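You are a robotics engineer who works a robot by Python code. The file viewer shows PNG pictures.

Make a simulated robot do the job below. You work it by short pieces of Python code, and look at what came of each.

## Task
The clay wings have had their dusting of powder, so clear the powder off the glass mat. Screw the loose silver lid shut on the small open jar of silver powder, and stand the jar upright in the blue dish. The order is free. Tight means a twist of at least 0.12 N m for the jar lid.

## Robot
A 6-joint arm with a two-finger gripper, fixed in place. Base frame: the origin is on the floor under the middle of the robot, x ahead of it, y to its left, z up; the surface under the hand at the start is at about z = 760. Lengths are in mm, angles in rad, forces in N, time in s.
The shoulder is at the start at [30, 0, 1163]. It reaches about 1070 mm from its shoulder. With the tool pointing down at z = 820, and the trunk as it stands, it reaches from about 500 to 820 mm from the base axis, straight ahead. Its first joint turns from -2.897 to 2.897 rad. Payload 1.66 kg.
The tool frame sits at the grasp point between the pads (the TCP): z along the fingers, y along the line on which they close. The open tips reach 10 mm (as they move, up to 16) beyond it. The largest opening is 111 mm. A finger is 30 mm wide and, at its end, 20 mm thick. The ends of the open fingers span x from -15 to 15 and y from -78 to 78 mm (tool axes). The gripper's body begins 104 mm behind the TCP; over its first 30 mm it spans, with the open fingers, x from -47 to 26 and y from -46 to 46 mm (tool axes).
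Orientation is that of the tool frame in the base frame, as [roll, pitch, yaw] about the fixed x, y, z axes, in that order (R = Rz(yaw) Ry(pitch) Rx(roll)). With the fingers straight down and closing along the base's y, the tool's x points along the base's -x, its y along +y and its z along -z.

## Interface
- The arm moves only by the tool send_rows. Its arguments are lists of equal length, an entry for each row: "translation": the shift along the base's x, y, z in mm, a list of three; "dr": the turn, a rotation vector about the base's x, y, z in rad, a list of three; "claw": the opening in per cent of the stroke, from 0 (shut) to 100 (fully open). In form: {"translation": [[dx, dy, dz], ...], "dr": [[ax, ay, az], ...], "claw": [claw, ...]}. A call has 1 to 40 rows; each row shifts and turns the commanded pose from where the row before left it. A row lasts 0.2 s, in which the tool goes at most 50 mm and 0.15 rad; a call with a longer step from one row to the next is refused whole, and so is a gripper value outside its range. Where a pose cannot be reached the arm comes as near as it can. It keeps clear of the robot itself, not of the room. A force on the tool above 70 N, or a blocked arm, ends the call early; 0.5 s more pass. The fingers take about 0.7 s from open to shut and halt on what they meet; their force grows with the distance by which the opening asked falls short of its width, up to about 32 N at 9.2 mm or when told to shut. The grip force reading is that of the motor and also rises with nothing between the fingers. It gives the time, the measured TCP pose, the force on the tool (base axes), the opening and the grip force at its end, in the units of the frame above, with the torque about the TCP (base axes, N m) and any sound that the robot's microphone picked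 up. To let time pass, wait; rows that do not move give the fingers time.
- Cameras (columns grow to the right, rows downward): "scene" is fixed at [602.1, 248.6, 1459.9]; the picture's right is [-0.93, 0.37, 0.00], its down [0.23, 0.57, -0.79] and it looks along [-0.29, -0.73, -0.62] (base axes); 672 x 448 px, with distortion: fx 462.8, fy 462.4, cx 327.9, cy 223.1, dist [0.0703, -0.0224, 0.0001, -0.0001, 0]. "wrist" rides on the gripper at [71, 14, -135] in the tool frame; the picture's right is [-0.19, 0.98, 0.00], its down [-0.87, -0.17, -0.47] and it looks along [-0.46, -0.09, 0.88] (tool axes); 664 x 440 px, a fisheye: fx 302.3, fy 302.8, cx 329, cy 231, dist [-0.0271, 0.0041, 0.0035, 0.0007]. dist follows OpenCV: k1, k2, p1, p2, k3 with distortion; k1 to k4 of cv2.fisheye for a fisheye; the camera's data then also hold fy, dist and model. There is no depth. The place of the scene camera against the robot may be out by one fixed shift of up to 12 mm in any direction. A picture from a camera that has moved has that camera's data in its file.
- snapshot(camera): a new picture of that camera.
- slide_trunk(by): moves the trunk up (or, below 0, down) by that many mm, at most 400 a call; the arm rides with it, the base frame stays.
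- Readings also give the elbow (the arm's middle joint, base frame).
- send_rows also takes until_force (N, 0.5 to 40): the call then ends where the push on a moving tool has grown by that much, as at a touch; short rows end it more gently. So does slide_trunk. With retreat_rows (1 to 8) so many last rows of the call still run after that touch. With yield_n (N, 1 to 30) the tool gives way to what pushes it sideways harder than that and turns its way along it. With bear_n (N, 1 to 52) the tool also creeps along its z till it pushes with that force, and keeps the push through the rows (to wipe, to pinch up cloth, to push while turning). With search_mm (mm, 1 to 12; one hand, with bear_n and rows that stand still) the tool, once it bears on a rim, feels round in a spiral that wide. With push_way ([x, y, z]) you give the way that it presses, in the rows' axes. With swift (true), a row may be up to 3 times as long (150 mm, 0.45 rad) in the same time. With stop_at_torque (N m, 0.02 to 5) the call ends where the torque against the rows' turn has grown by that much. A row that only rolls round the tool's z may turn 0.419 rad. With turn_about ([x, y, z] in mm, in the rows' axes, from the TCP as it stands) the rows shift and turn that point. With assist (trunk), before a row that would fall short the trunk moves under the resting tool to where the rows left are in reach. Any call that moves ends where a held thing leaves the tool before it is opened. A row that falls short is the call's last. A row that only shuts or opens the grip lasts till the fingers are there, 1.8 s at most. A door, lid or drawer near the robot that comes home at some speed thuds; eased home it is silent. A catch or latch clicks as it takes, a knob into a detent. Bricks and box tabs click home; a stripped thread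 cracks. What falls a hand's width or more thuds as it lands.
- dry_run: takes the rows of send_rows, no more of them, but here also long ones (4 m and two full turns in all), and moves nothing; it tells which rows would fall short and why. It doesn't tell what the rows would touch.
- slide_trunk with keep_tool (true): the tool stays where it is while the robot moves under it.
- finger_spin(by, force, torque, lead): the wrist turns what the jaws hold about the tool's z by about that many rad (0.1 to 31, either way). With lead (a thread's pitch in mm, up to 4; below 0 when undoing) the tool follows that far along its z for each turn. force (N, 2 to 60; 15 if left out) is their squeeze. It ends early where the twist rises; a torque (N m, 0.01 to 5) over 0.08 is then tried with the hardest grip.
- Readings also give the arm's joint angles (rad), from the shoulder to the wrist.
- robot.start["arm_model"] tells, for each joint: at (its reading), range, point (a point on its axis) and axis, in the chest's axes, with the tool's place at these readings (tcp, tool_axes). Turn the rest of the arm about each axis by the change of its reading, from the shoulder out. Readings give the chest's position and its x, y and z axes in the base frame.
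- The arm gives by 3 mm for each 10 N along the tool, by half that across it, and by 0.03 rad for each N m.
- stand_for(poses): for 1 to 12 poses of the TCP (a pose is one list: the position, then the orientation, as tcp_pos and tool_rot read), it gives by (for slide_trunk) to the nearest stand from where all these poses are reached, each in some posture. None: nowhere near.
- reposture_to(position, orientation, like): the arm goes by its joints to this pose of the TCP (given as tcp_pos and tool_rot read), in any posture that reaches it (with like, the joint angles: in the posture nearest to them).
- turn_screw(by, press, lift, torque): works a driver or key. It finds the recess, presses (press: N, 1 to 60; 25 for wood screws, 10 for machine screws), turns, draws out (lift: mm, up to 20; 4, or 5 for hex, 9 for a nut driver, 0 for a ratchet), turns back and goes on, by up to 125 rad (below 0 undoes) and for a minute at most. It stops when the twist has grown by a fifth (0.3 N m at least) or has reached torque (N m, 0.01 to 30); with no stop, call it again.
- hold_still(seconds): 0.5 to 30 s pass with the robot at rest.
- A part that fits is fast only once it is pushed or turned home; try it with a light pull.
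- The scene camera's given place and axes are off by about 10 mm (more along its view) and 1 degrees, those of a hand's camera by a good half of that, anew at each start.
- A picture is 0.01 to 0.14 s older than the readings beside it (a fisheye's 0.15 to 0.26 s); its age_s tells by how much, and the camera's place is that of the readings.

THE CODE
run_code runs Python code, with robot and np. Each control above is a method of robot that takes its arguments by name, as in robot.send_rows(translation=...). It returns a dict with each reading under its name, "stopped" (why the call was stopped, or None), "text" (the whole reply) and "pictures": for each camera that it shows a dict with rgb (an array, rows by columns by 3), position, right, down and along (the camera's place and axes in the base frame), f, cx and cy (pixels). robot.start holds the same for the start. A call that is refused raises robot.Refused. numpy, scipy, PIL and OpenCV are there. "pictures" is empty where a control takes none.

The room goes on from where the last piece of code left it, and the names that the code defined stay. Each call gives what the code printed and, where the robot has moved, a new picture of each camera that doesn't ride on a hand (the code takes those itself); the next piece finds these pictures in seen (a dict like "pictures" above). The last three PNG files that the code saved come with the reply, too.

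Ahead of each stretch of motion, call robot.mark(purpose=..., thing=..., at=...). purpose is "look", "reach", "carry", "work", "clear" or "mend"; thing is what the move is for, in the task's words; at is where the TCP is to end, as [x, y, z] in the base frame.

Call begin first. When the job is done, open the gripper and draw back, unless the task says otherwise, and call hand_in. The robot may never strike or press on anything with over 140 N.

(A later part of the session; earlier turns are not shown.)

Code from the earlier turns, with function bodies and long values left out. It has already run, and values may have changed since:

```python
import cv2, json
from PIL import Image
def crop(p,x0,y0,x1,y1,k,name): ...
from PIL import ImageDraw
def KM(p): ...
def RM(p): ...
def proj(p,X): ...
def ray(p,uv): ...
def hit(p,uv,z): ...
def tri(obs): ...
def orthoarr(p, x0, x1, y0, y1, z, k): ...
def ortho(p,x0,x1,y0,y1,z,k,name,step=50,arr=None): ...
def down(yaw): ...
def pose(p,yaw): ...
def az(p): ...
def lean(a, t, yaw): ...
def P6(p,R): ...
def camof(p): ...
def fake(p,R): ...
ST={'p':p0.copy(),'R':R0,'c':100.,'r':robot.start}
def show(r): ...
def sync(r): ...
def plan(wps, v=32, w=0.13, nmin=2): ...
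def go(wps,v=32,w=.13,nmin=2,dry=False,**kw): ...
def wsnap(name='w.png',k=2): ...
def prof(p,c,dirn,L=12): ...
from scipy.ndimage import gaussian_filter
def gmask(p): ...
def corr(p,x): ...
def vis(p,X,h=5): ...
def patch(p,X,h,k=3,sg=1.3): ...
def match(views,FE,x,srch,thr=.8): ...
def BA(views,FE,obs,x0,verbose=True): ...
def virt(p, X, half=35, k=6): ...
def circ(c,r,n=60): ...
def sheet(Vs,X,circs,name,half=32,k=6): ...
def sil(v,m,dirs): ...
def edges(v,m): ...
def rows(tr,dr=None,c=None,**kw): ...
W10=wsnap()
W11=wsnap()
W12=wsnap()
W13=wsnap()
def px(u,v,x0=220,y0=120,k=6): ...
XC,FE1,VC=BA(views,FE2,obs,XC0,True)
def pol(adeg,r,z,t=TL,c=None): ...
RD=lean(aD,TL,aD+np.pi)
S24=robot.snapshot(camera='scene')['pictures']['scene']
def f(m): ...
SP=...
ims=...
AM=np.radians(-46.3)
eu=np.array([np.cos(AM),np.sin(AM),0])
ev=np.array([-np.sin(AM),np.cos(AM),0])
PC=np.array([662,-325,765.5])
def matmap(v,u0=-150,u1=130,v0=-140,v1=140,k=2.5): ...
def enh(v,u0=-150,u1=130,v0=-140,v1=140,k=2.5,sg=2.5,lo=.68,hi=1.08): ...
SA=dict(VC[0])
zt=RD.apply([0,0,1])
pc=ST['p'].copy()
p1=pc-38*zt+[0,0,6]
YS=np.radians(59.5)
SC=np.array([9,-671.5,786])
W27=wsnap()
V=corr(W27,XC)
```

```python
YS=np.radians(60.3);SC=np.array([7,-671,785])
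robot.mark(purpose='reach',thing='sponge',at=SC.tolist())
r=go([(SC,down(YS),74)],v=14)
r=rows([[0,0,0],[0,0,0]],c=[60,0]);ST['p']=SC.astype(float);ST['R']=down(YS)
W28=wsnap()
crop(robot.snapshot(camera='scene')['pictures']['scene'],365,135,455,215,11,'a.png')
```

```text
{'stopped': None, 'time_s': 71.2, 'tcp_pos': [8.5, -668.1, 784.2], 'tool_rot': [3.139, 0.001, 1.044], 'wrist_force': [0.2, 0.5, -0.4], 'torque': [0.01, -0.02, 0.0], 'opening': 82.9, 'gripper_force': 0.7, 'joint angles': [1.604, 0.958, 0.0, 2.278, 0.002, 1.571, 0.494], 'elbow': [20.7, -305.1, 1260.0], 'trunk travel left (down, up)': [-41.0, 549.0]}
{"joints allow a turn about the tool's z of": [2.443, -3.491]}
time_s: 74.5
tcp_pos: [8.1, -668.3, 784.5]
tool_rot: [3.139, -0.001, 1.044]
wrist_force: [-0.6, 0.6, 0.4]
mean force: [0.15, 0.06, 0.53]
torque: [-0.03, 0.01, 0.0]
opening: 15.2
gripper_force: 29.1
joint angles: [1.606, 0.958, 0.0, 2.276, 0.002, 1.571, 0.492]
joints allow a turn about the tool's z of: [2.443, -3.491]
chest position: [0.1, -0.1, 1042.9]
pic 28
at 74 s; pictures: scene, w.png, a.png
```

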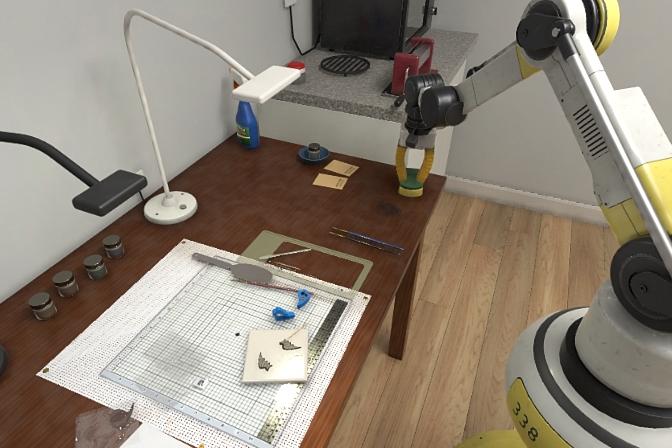

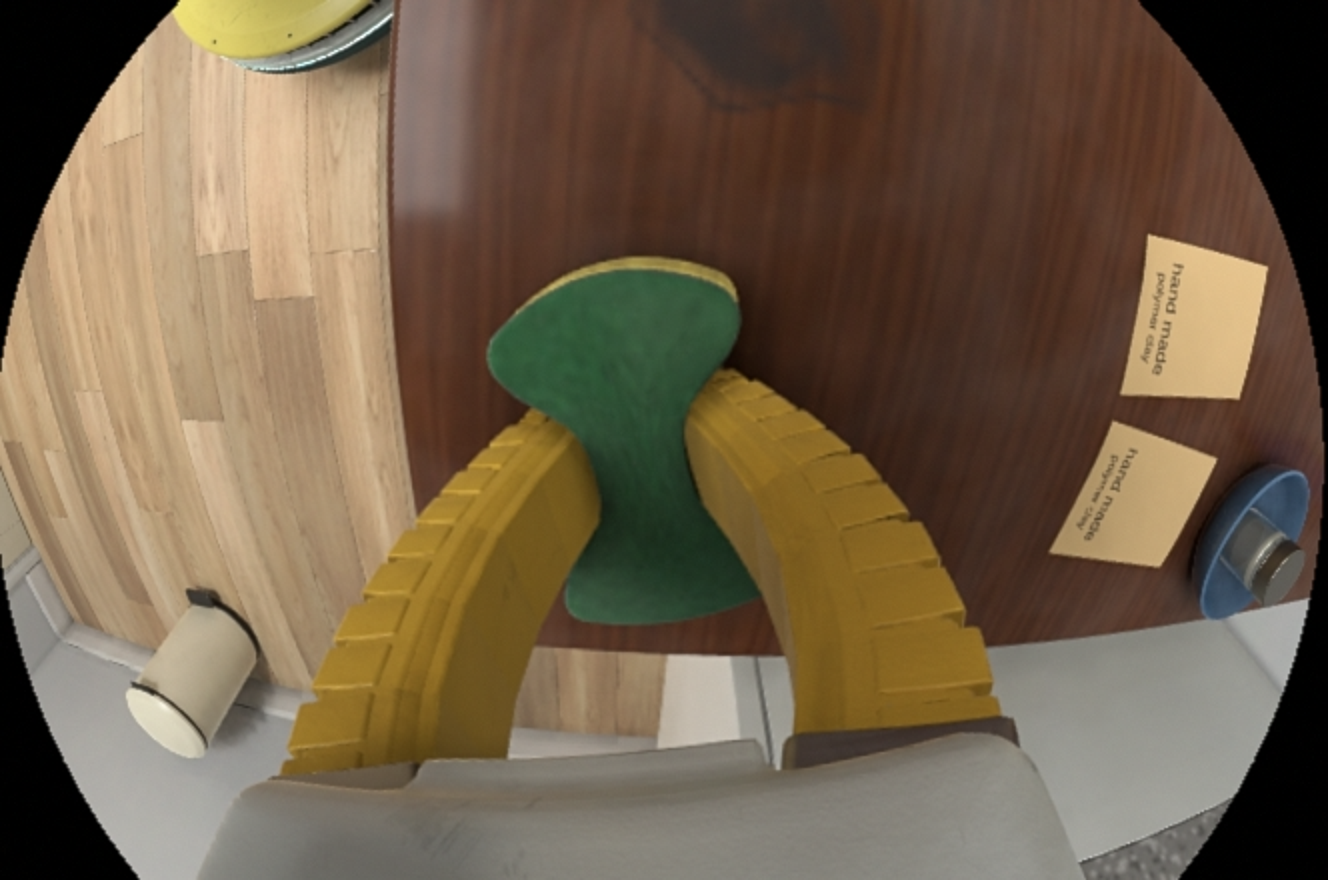

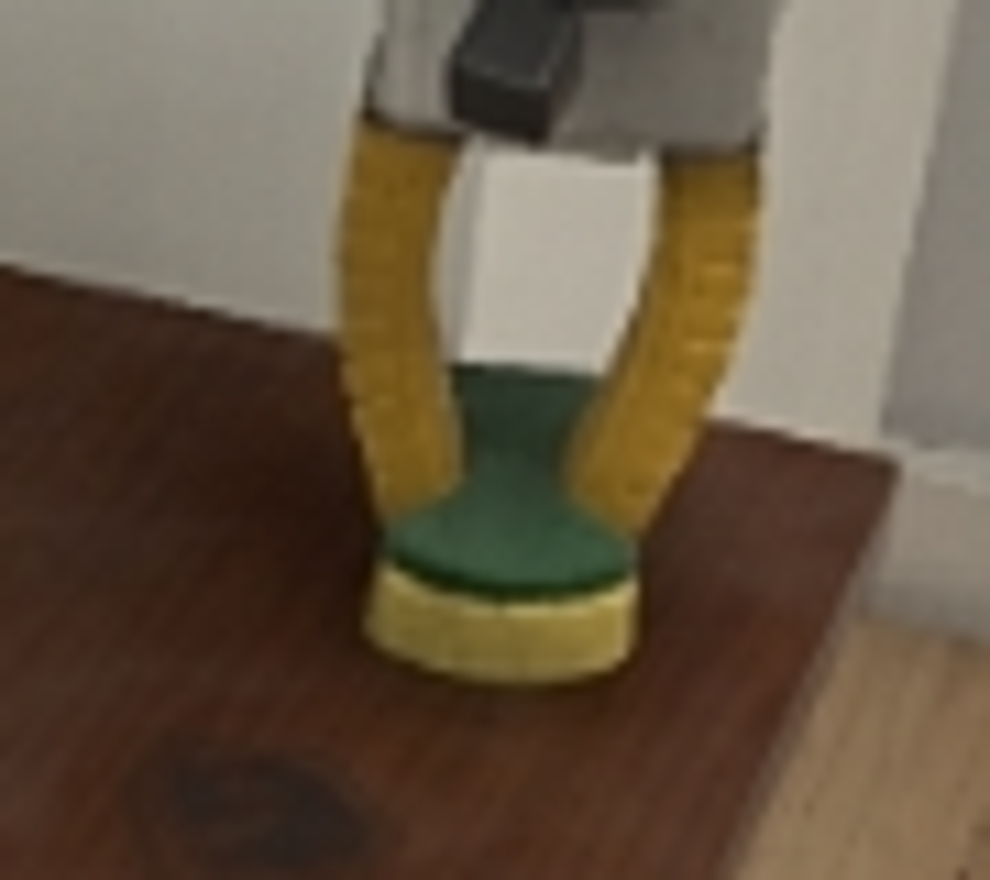

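```python
e1=np.array([np.cos(np.radians(-55.3)),np.sin(np.radians(-55.3)),0]);e2=np.array([-e1[1],e1[0],0]);WC=np.array([663.3,-330.7,0]);YW=np.radians(34.7)
def pol2(adeg,r,z,yaw,c=None):
    a=np.radians(adeg);return ([30+r*np.cos(a),r*np.sin(a),z],down(np.radians(yaw)),c)
ps=WC-58*e1+[0,0,797];print(ps,np.degrees(az(ps)),np.hypot(ps[0]-30,ps[1]))
robot.mark(purpose='carry',thing='sponge',at=(ps-[0,0,8]).tolist())
r=go([pol2(-89,655,818,59),pol2(-68,560,846,52),pol2(-48,545,850,44),pol2(-35,575,846,38),pol2(-27.5,632,822,35),(ps,down(YW))],v=38)
W29=wsnap()
```

```text
[ 630.28178764 -283.01564562  797.        ] -25.242533086271138 663.6535845147799
{'stopped': None, 'time_s': 79.6, 'tcp_pos': [631.3, -280.8, 794.7], 'tool_rot': [3.139, 0.001, 0.602], 'wrist_force': [0.7, 0.4, 1.3], 'torque': [0.02, -0.01, 0.03], 'opening': 14.0, 'gripper_force': 29.9, 'joint angles': [0.436, 0.925, 0.0, 2.271, -0.003, 1.571, 2.103], 'elbow': [301.0, -124.8, 1269.9], 'trunk travel left (down, up)': [-41.0, 549.0]}
{"joints allow a turn about the tool's z of": [0.873, -5.061]}
pic 29
at 80 s; pictures: scene, w.png
```

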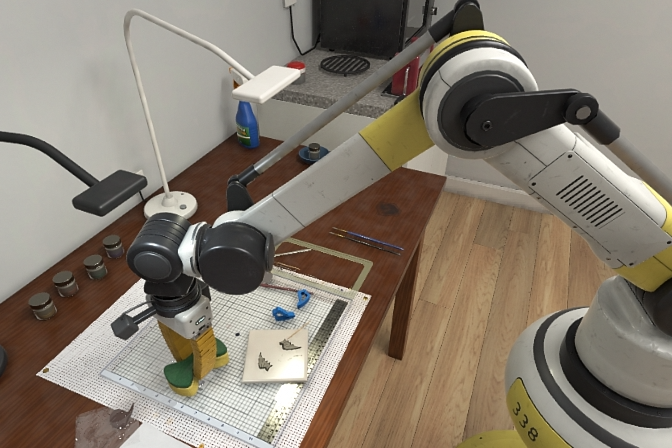

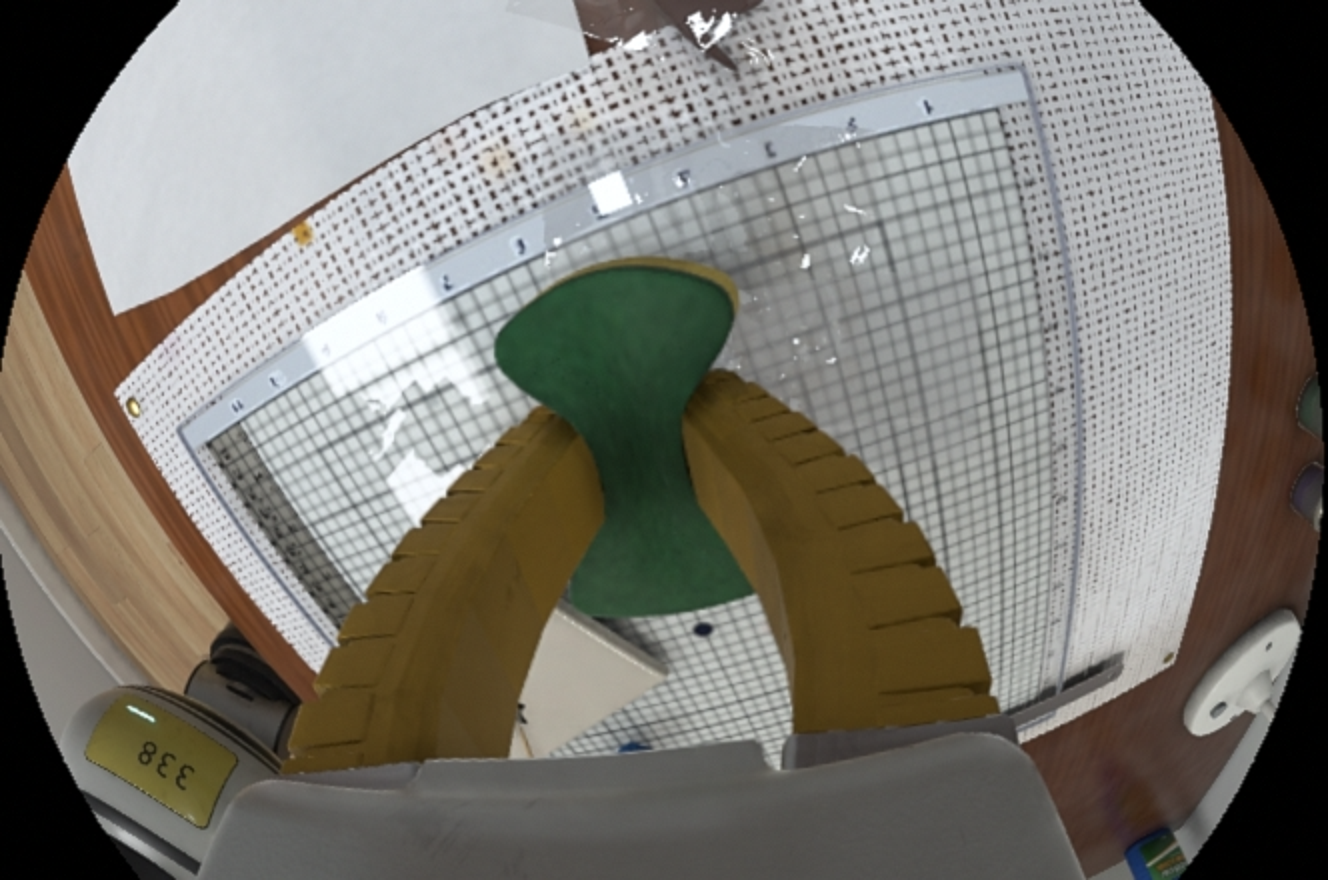

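```python
robot.mark(purpose='work',thing='powder on the glass mat',at=(WC+62*e1+[0,0,788]).tolist())
tr=[[0,0,-3],[0,0,-2],[0,0,0]]+[e1*s for s in (4,8,10,10)]
r=rows(tr,bear_n=7)
W30=wsnap()
Image.fromarray(np.clip((np.hstack([matmap(corr(W29,XC)),matmap(corr(W30,XC))])-90)*2,0,255).astype(np.uint8)).save('c.png')
```

```text
time_s: 81.5
tcp_pos: [648.3, -306.7, 787.0]
tool_rot: [3.139, 0.001, 0.602]
wrist_force: [0.6, 1.4, 2.4]
torque: [0.01, -0.02, 0.03]
opening: 15.8
gripper_force: 31.5
joint angles: [0.459, 1.002, 0.0, 2.22, -0.002, 1.571, 2.08]
joints allow a turn about the tool's z of: [0.873, -5.061]
chest position: [-0.6, 0.3, 1044.4]
pic 30
at 81 s; pictures: scene, w.png, c.png
```

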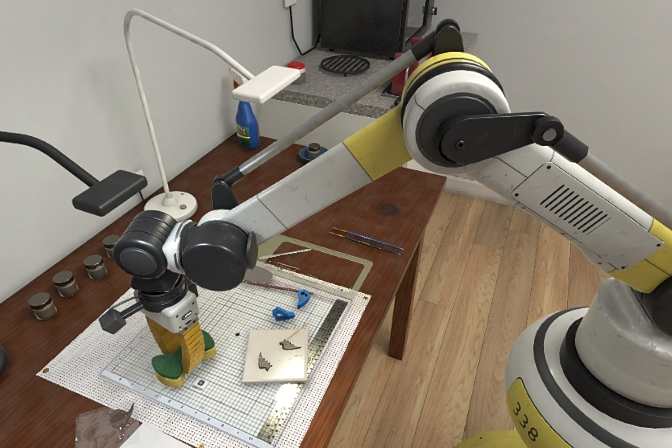

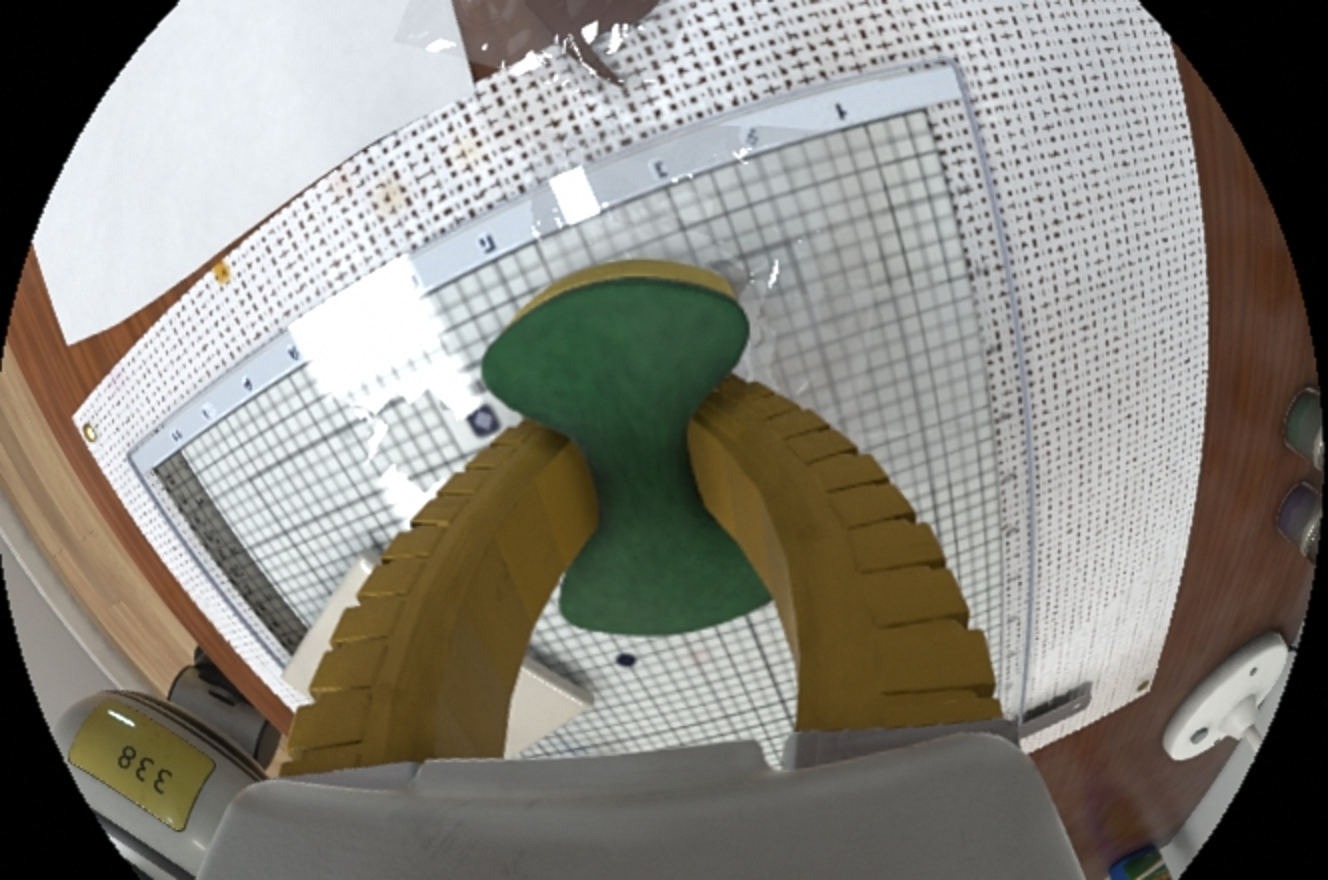

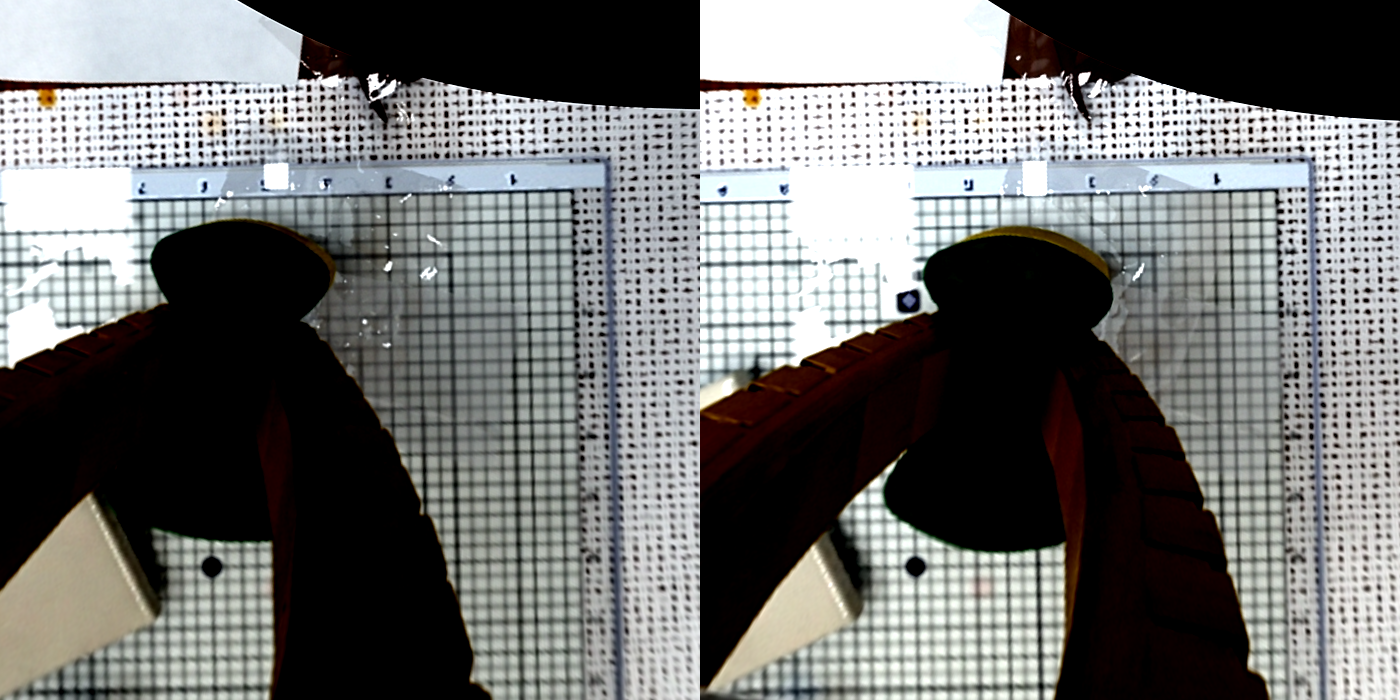

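```python
def savg(n=4):
    q=dict(VC[0]);q['rgb']=np.mean([np.asarray(robot.snapshot(camera='scene')['pictures']['scene']['rgb']).astype(float) for i in range(n)],0);return q
def wavg(n=3):
    p=wsnap();q=corr(p,XC);q['rgb']=np.mean([np.asarray(p['rgb']).astype(float)]+[np.asarray(robot.snapshot(camera='wrist')['pictures']['wrist']['rgb']).astype(float) for i in range(n-1)],0);return q
SB=savg();WB=wavg()
Image.fromarray(np.vstack([np.hstack([enh(SA),enh(SB)]),np.hstack([enh(corr(W29,XC),sg=2),enh(WB,sg=2)])])).save('a.png')
im=np.vstack([np.asarray(W29['rgb'])[20:260,220:560],np.asarray(WB['rgb'])[20:260,220:560]]);crop(im,0,0,340,480,3.2,'b.png')
crop(SB,110,310,250,440,8,'c.png')
```

```text
pic 31
at 81 s; pictures: a.png, b.png, c.png
```

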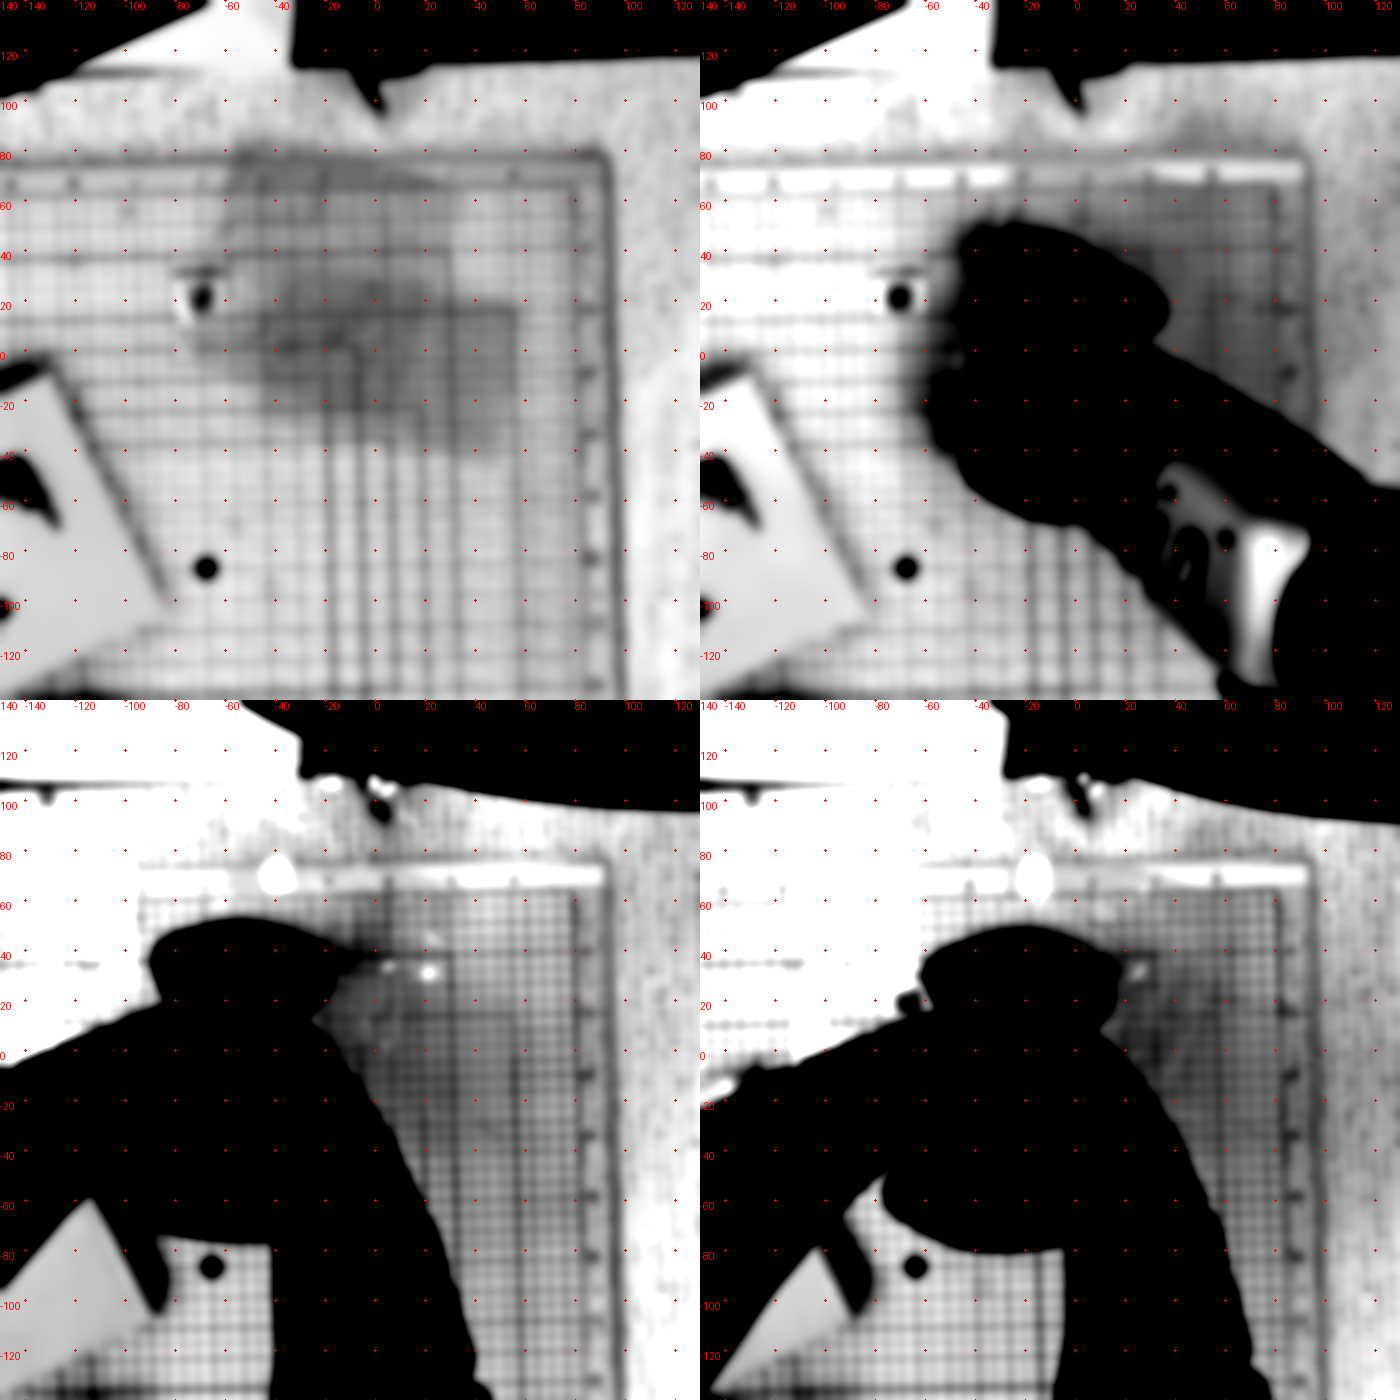

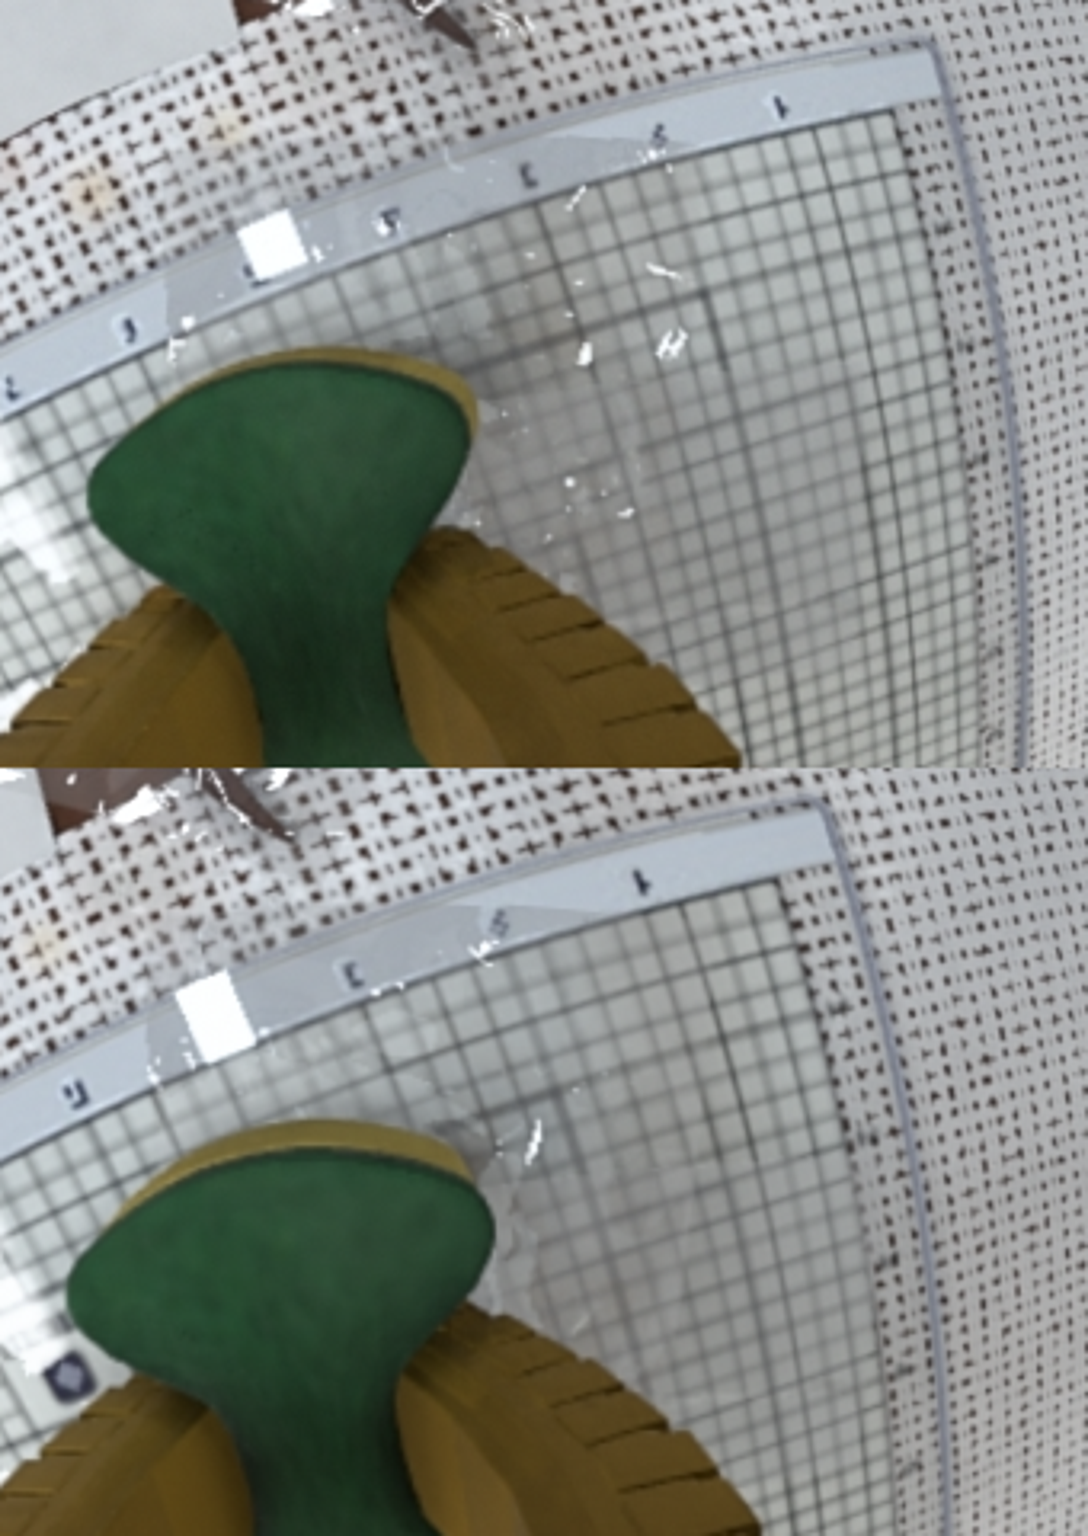

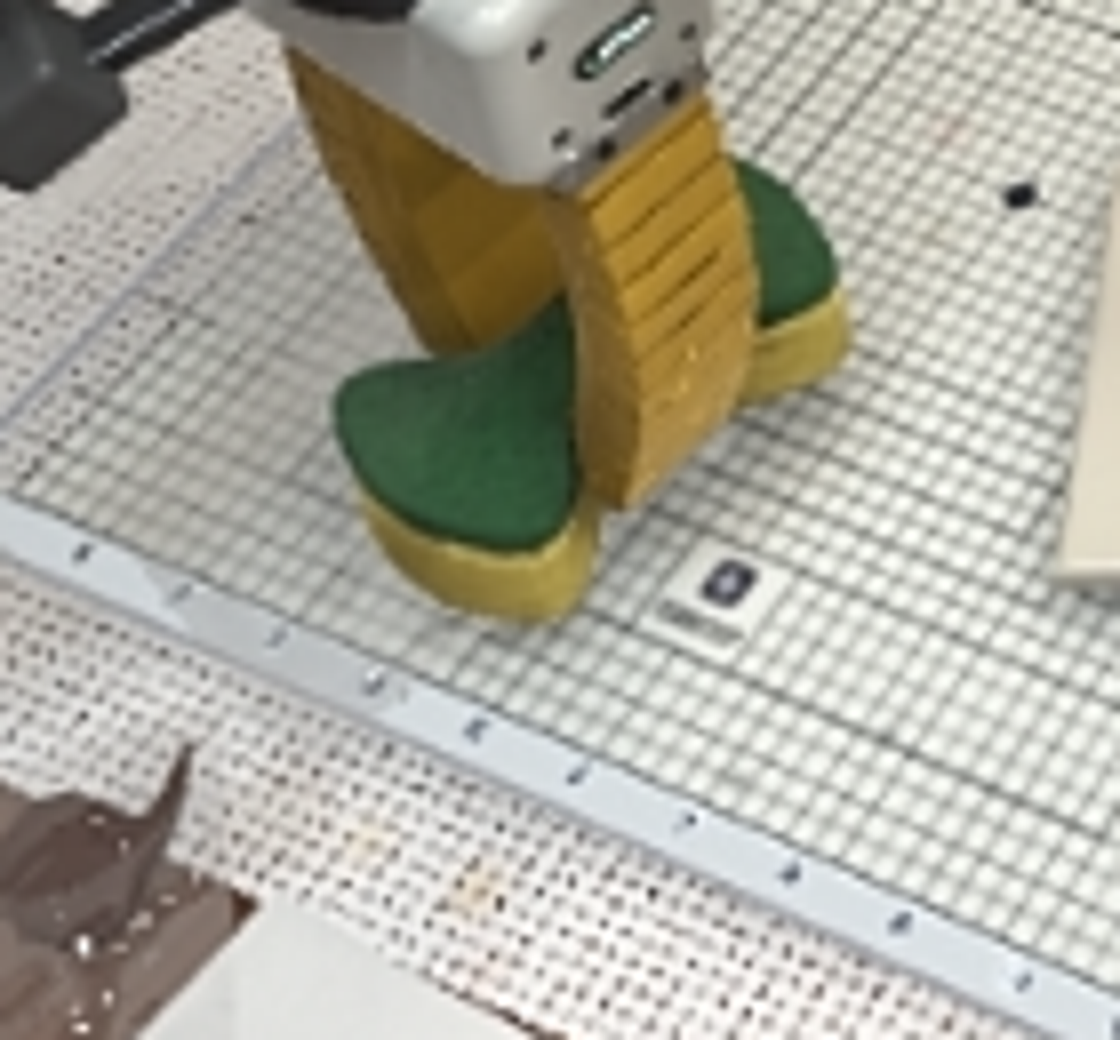

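```python
def uv(p): return np.round([(np.array(p)-PC)@eu,(np.array(p)-PC)@ev],1)
def ease(vec,step):
    vec=np.array(vec,float);n=int(np.ceil(np.linalg.norm(vec)/step))+2;ws=np.minimum(1,np.minimum(np.arange(n)+1,n-np.arange(n))/3);return [vec*w/ws.sum() for w in ws]
P_on=ST['p'].copy();dv=-138*ev+2*eu
robot.mark(purpose='mend',thing='clear film lying on the powder',at=(P_on+dv).tolist())
r=rows(ease(dv,15),bear_n=4.5);print(uv(ST['p']))
SC_=savg();WC_=wavg()
Image.fromarray(np.hstack([enh(SC_,-150,130,-220,100),enh(WC_,-150,130,-220,100)])).save('a.png')
```

```text
time_s: 84.2
tcp_pos: [550.7, -403.8, 784.6]
tool_rot: [3.139, -0.001, 0.602]
wrist_force: [-0.2, -0.4, 2.8]
torque: [-0.01, -0.03, 0.0]
opening: 16.4
gripper_force: 31.4
joint angles: [0.66, 0.937, 0.0, 2.3, 0.0, 1.569, 1.88]
joints allow a turn about the tool's z of: [1.047, -4.887]
chest position: [-0.4, 0.2, 1044.4]
[ -19.9 -134.9]
pic 32
at 84 s; pictures: scene, w.png, a.png
```

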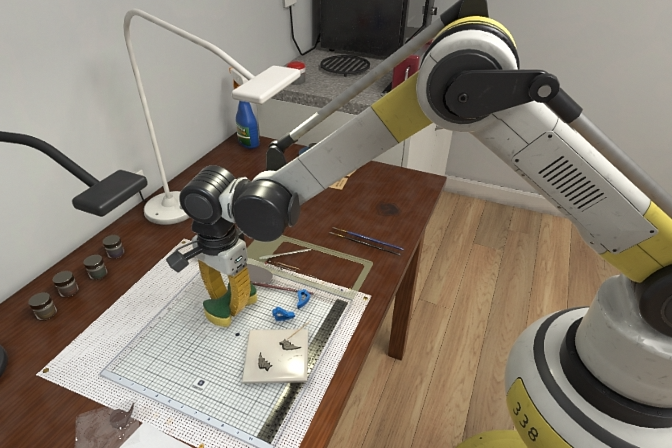

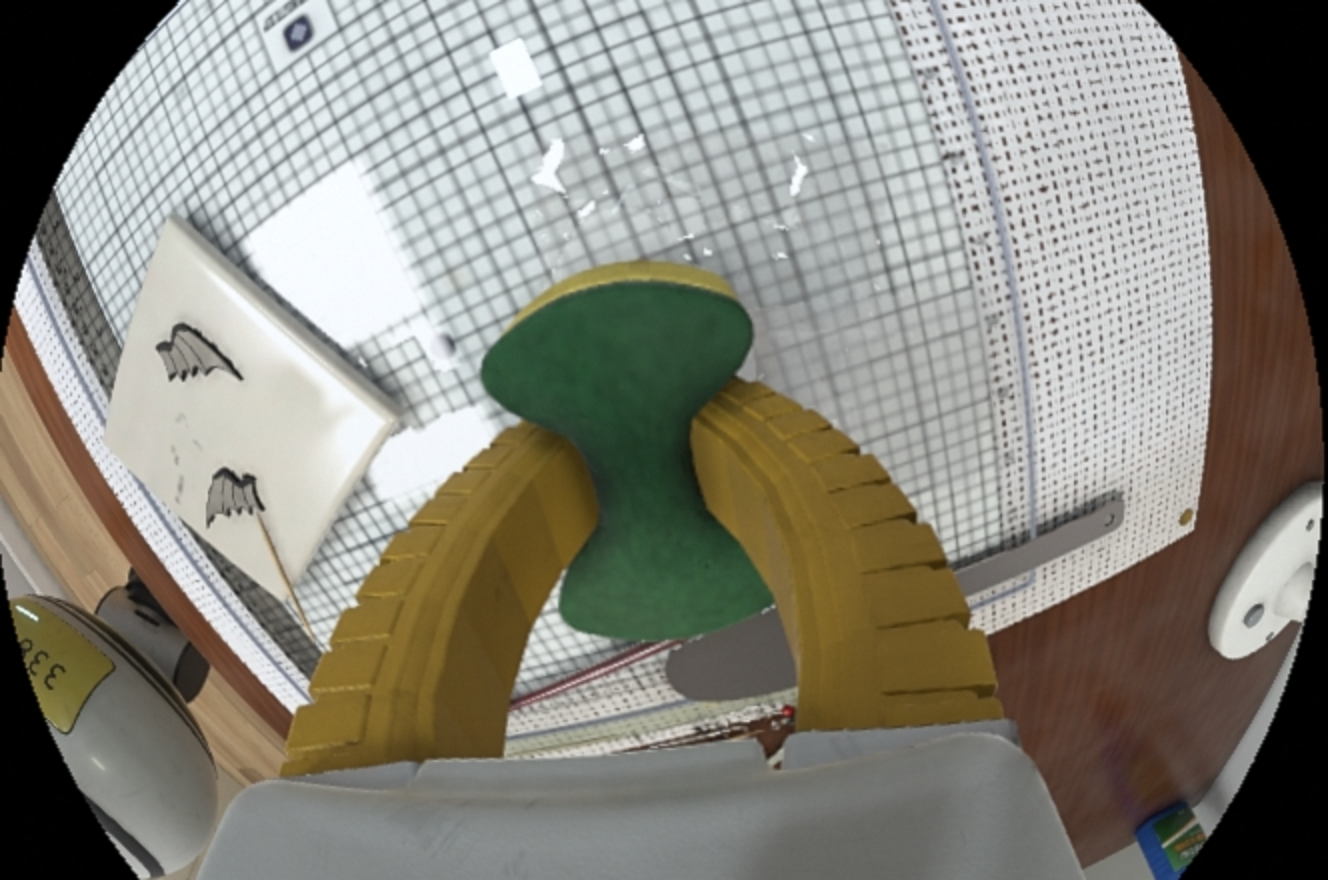

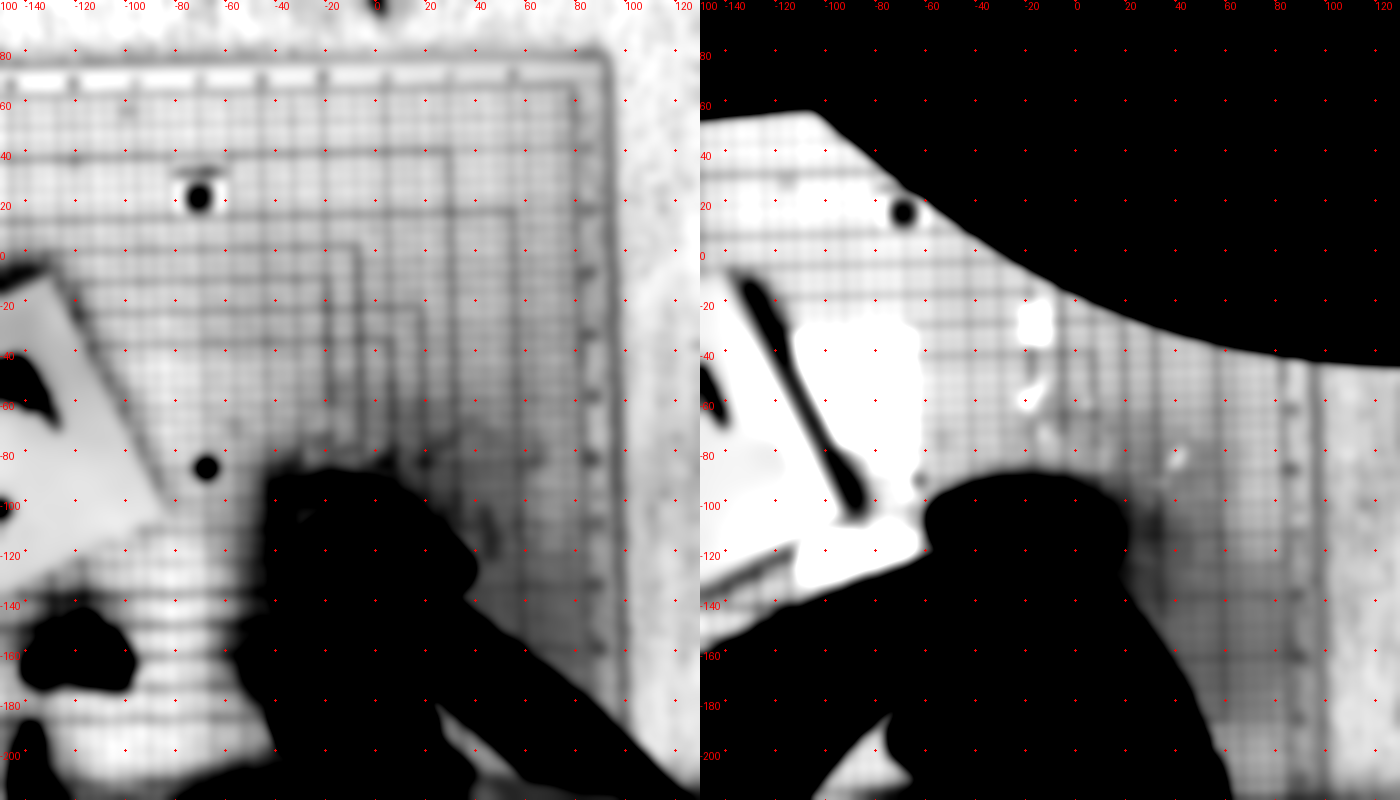

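```python
def B(u,v): 
    p=PC+u*eu+v*ev;p[2]=ST['p'][2];return p
tg=np.array([631.3,-280.8,ST['p'][2]]);print(uv(tg))
rw,_,_,_,pp,_=plan([(B(-22,-55),),(B(-33,-12),),(tg,)],v=15)
robot.mark(purpose='mend',thing='clear film on the glass mat',at=tg.tolist())
r=rows(rw['translation'],bear_n=4);print(uv(ST['p']))
SD=savg();WD=wavg()
Image.fromarray(np.clip((np.hstack([matmap(corr(W29,XC)),matmap(WD)])-90)*2,0,255).astype(np.uint8)).save('c.png')
Image.fromarray(np.hstack([enh(corr(W29,XC),-150,130,-220,100),enh(WD,-150,130,-220,100)])).save('a.png')
```

```text
[-53.2   8.3]
time_s: 87.3
tcp_pos: [630.8, -281.4, 785.3]
tool_rot: [3.139, 0.001, 0.602]
wrist_force: [-0.3, -0.6, 4.2]
torque: [0.04, -0.01, 0.03]
opening: 16.6
gripper_force: 31.1
joint angles: [0.436, 0.946, 0.0, 2.29, -0.003, 1.569, 2.103]
joints allow a turn about the tool's z of: [0.873, -5.061]
chest position: [-0.4, 0.1, 1044.4]
[-53.1   7.6]
pic 33
at 87 s; pictures: scene, w.png, c.png, a.png
```

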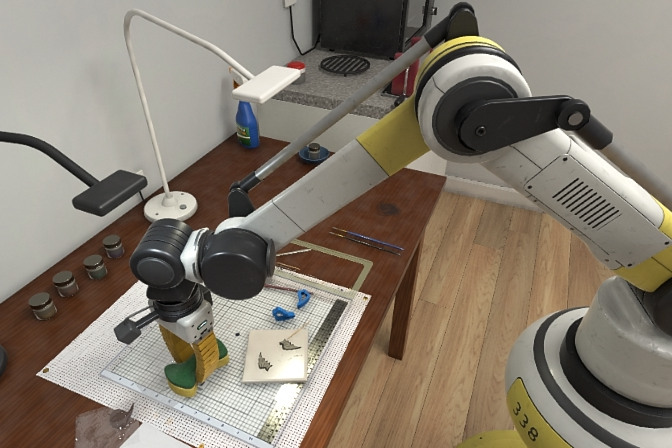

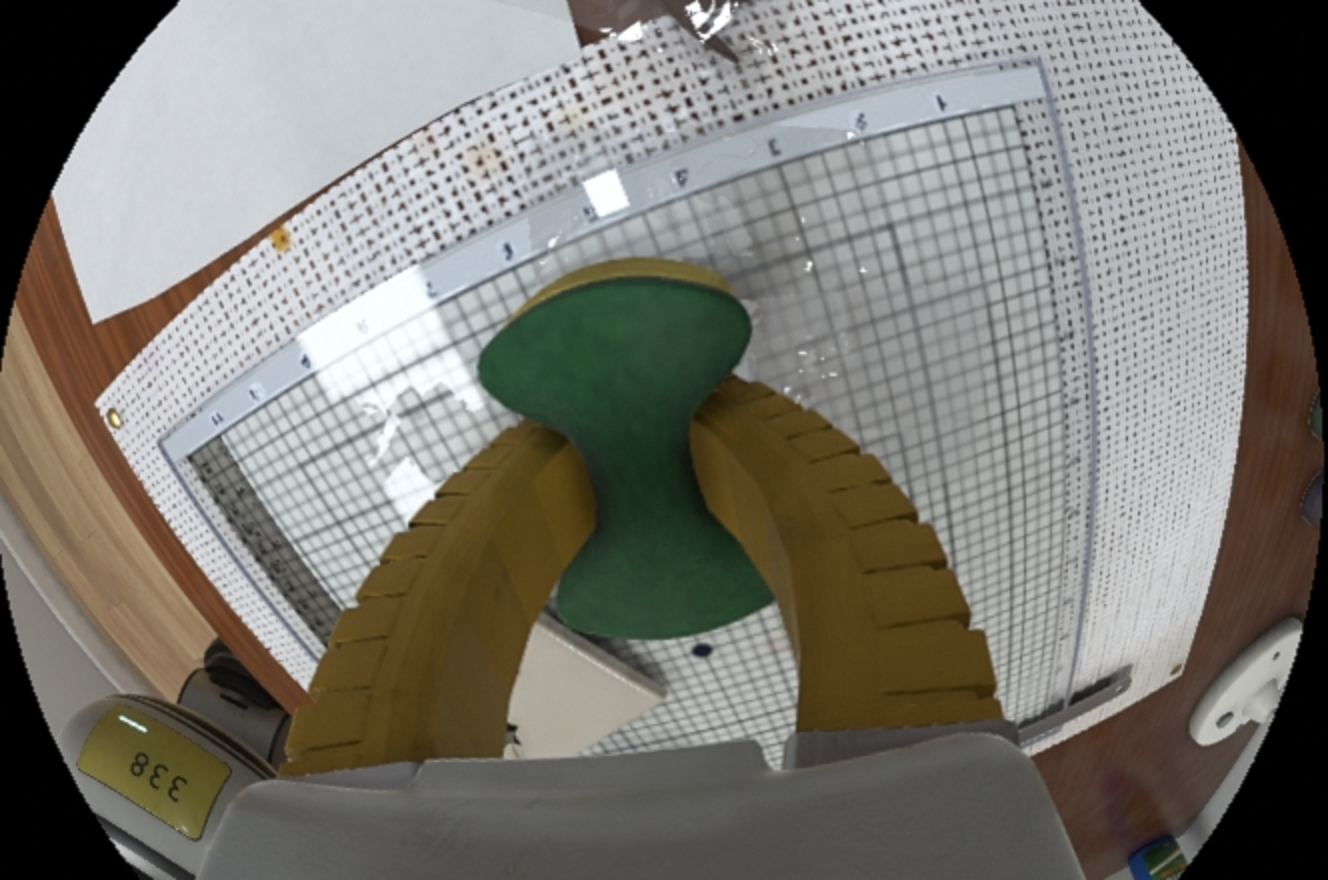

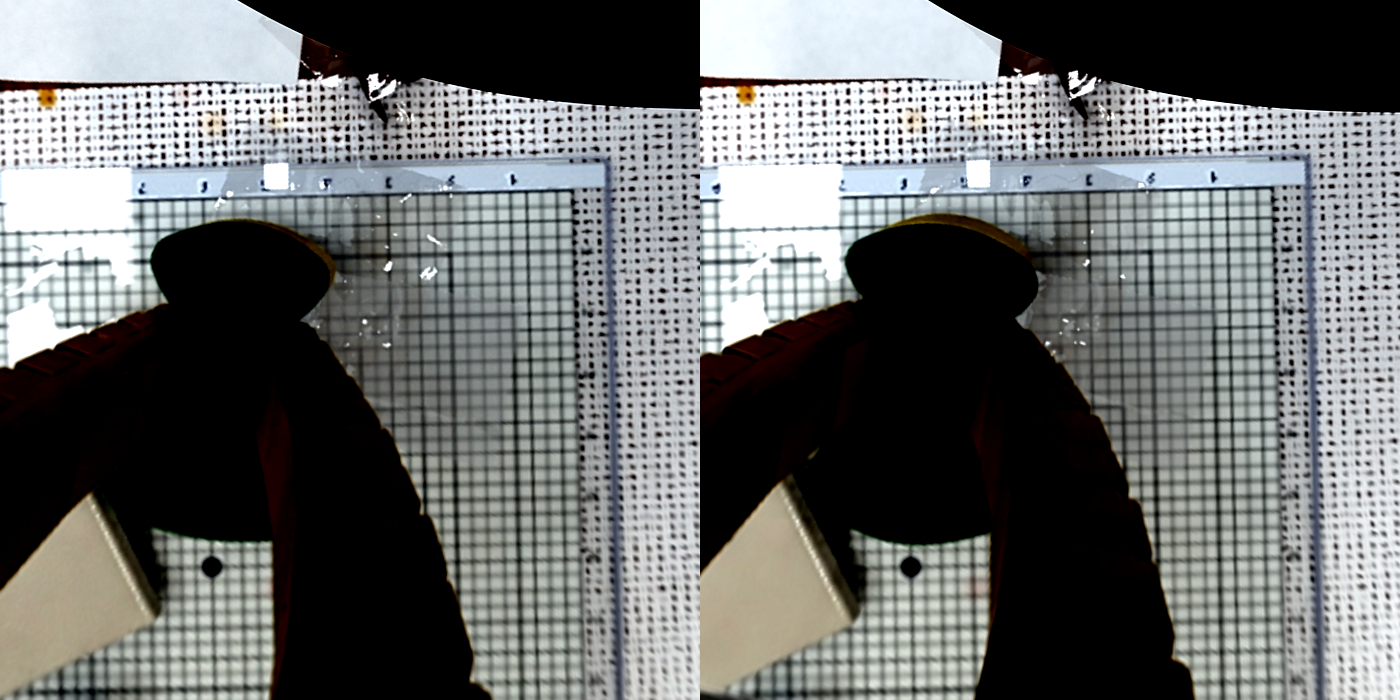

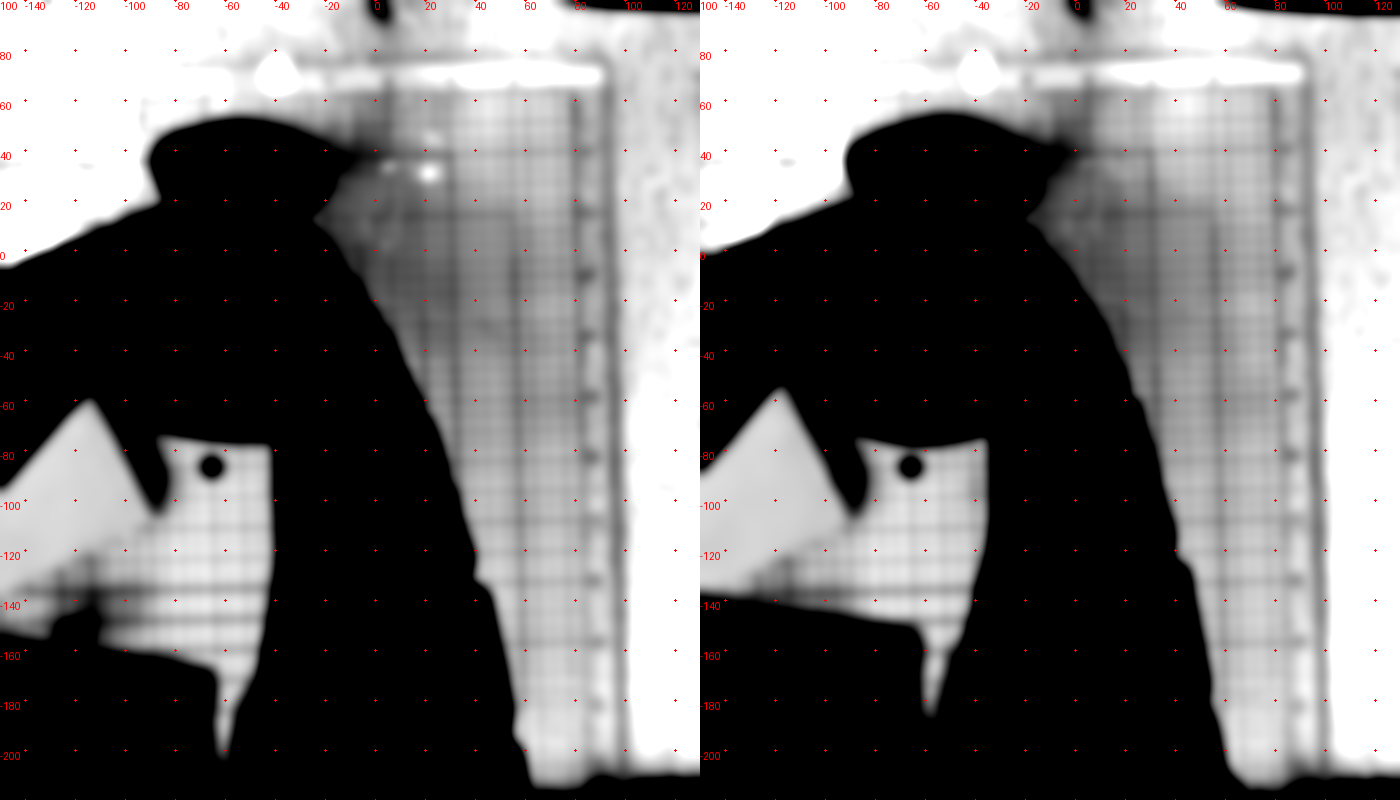

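```python
robot.mark(purpose='carry',thing='sponge',at=[7,-671,781])
p=ST['p'].copy()
r=go([(p+[0,0,22],),pol2(-27.5,632,828,35),pol2(-35,575,846,38),pol2(-48,545,850,44),pol2(-68,560,846,52),pol2(-89,655,822,59),([8,-669.5,795],down(YS))],v=38)
r=rows([[0,0,-2]]*10,until_force=2.5)
W34=wsnap()
SE=savg();Image.fromarray(np.hstack([enh(SA,-260,130,-290,110,2),enh(SE,-260,130,-290,110,2)])).save('a.png')
```

```text
{'stopped': None, 'time_s': 92.4, 'tcp_pos': [5.8, -669.4, 794.0], 'tool_rot': [-3.137, -0.001, 1.049], 'wrist_force': [0.3, 0.3, -0.5], 'torque': [0.01, -0.01, 0.02], 'opening': 14.2, 'gripper_force': 29.8, 'joint angles': [1.606, 0.944, 0.0, 2.257, -0.002, 1.576, 0.487], 'elbow': [20.1, -304.7, 1260.6], 'trunk travel left (down, up)': [-41.0, 549.0]}
{"joints allow a turn about the tool's z of": [2.443, -3.491]}
time_s: 94.5
tcp_pos: [7.1, -669.0, 782.6]
tool_rot: [-3.136, -0.001, 1.049]
wrist_force: [0.5, -0.1, 0.7]
torque: [-0.02, 0.01, -0.01]
opening: 14.8
gripper_force: 31.7
joint angles: [1.602, 0.967, 0.0, 2.274, -0.003, 1.576, 0.49]
joints allow a turn about the tool's z of: [2.443, -3.491]
chest position: [-0.2, 0.2, 1044.4]
stopped in row 8: the force on the tool changed by as much as was asked; the commanded pose now lies on the row's line, as far along as the tool got
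pic 34
at 94 s; pictures: scene, w.png, a.png
```

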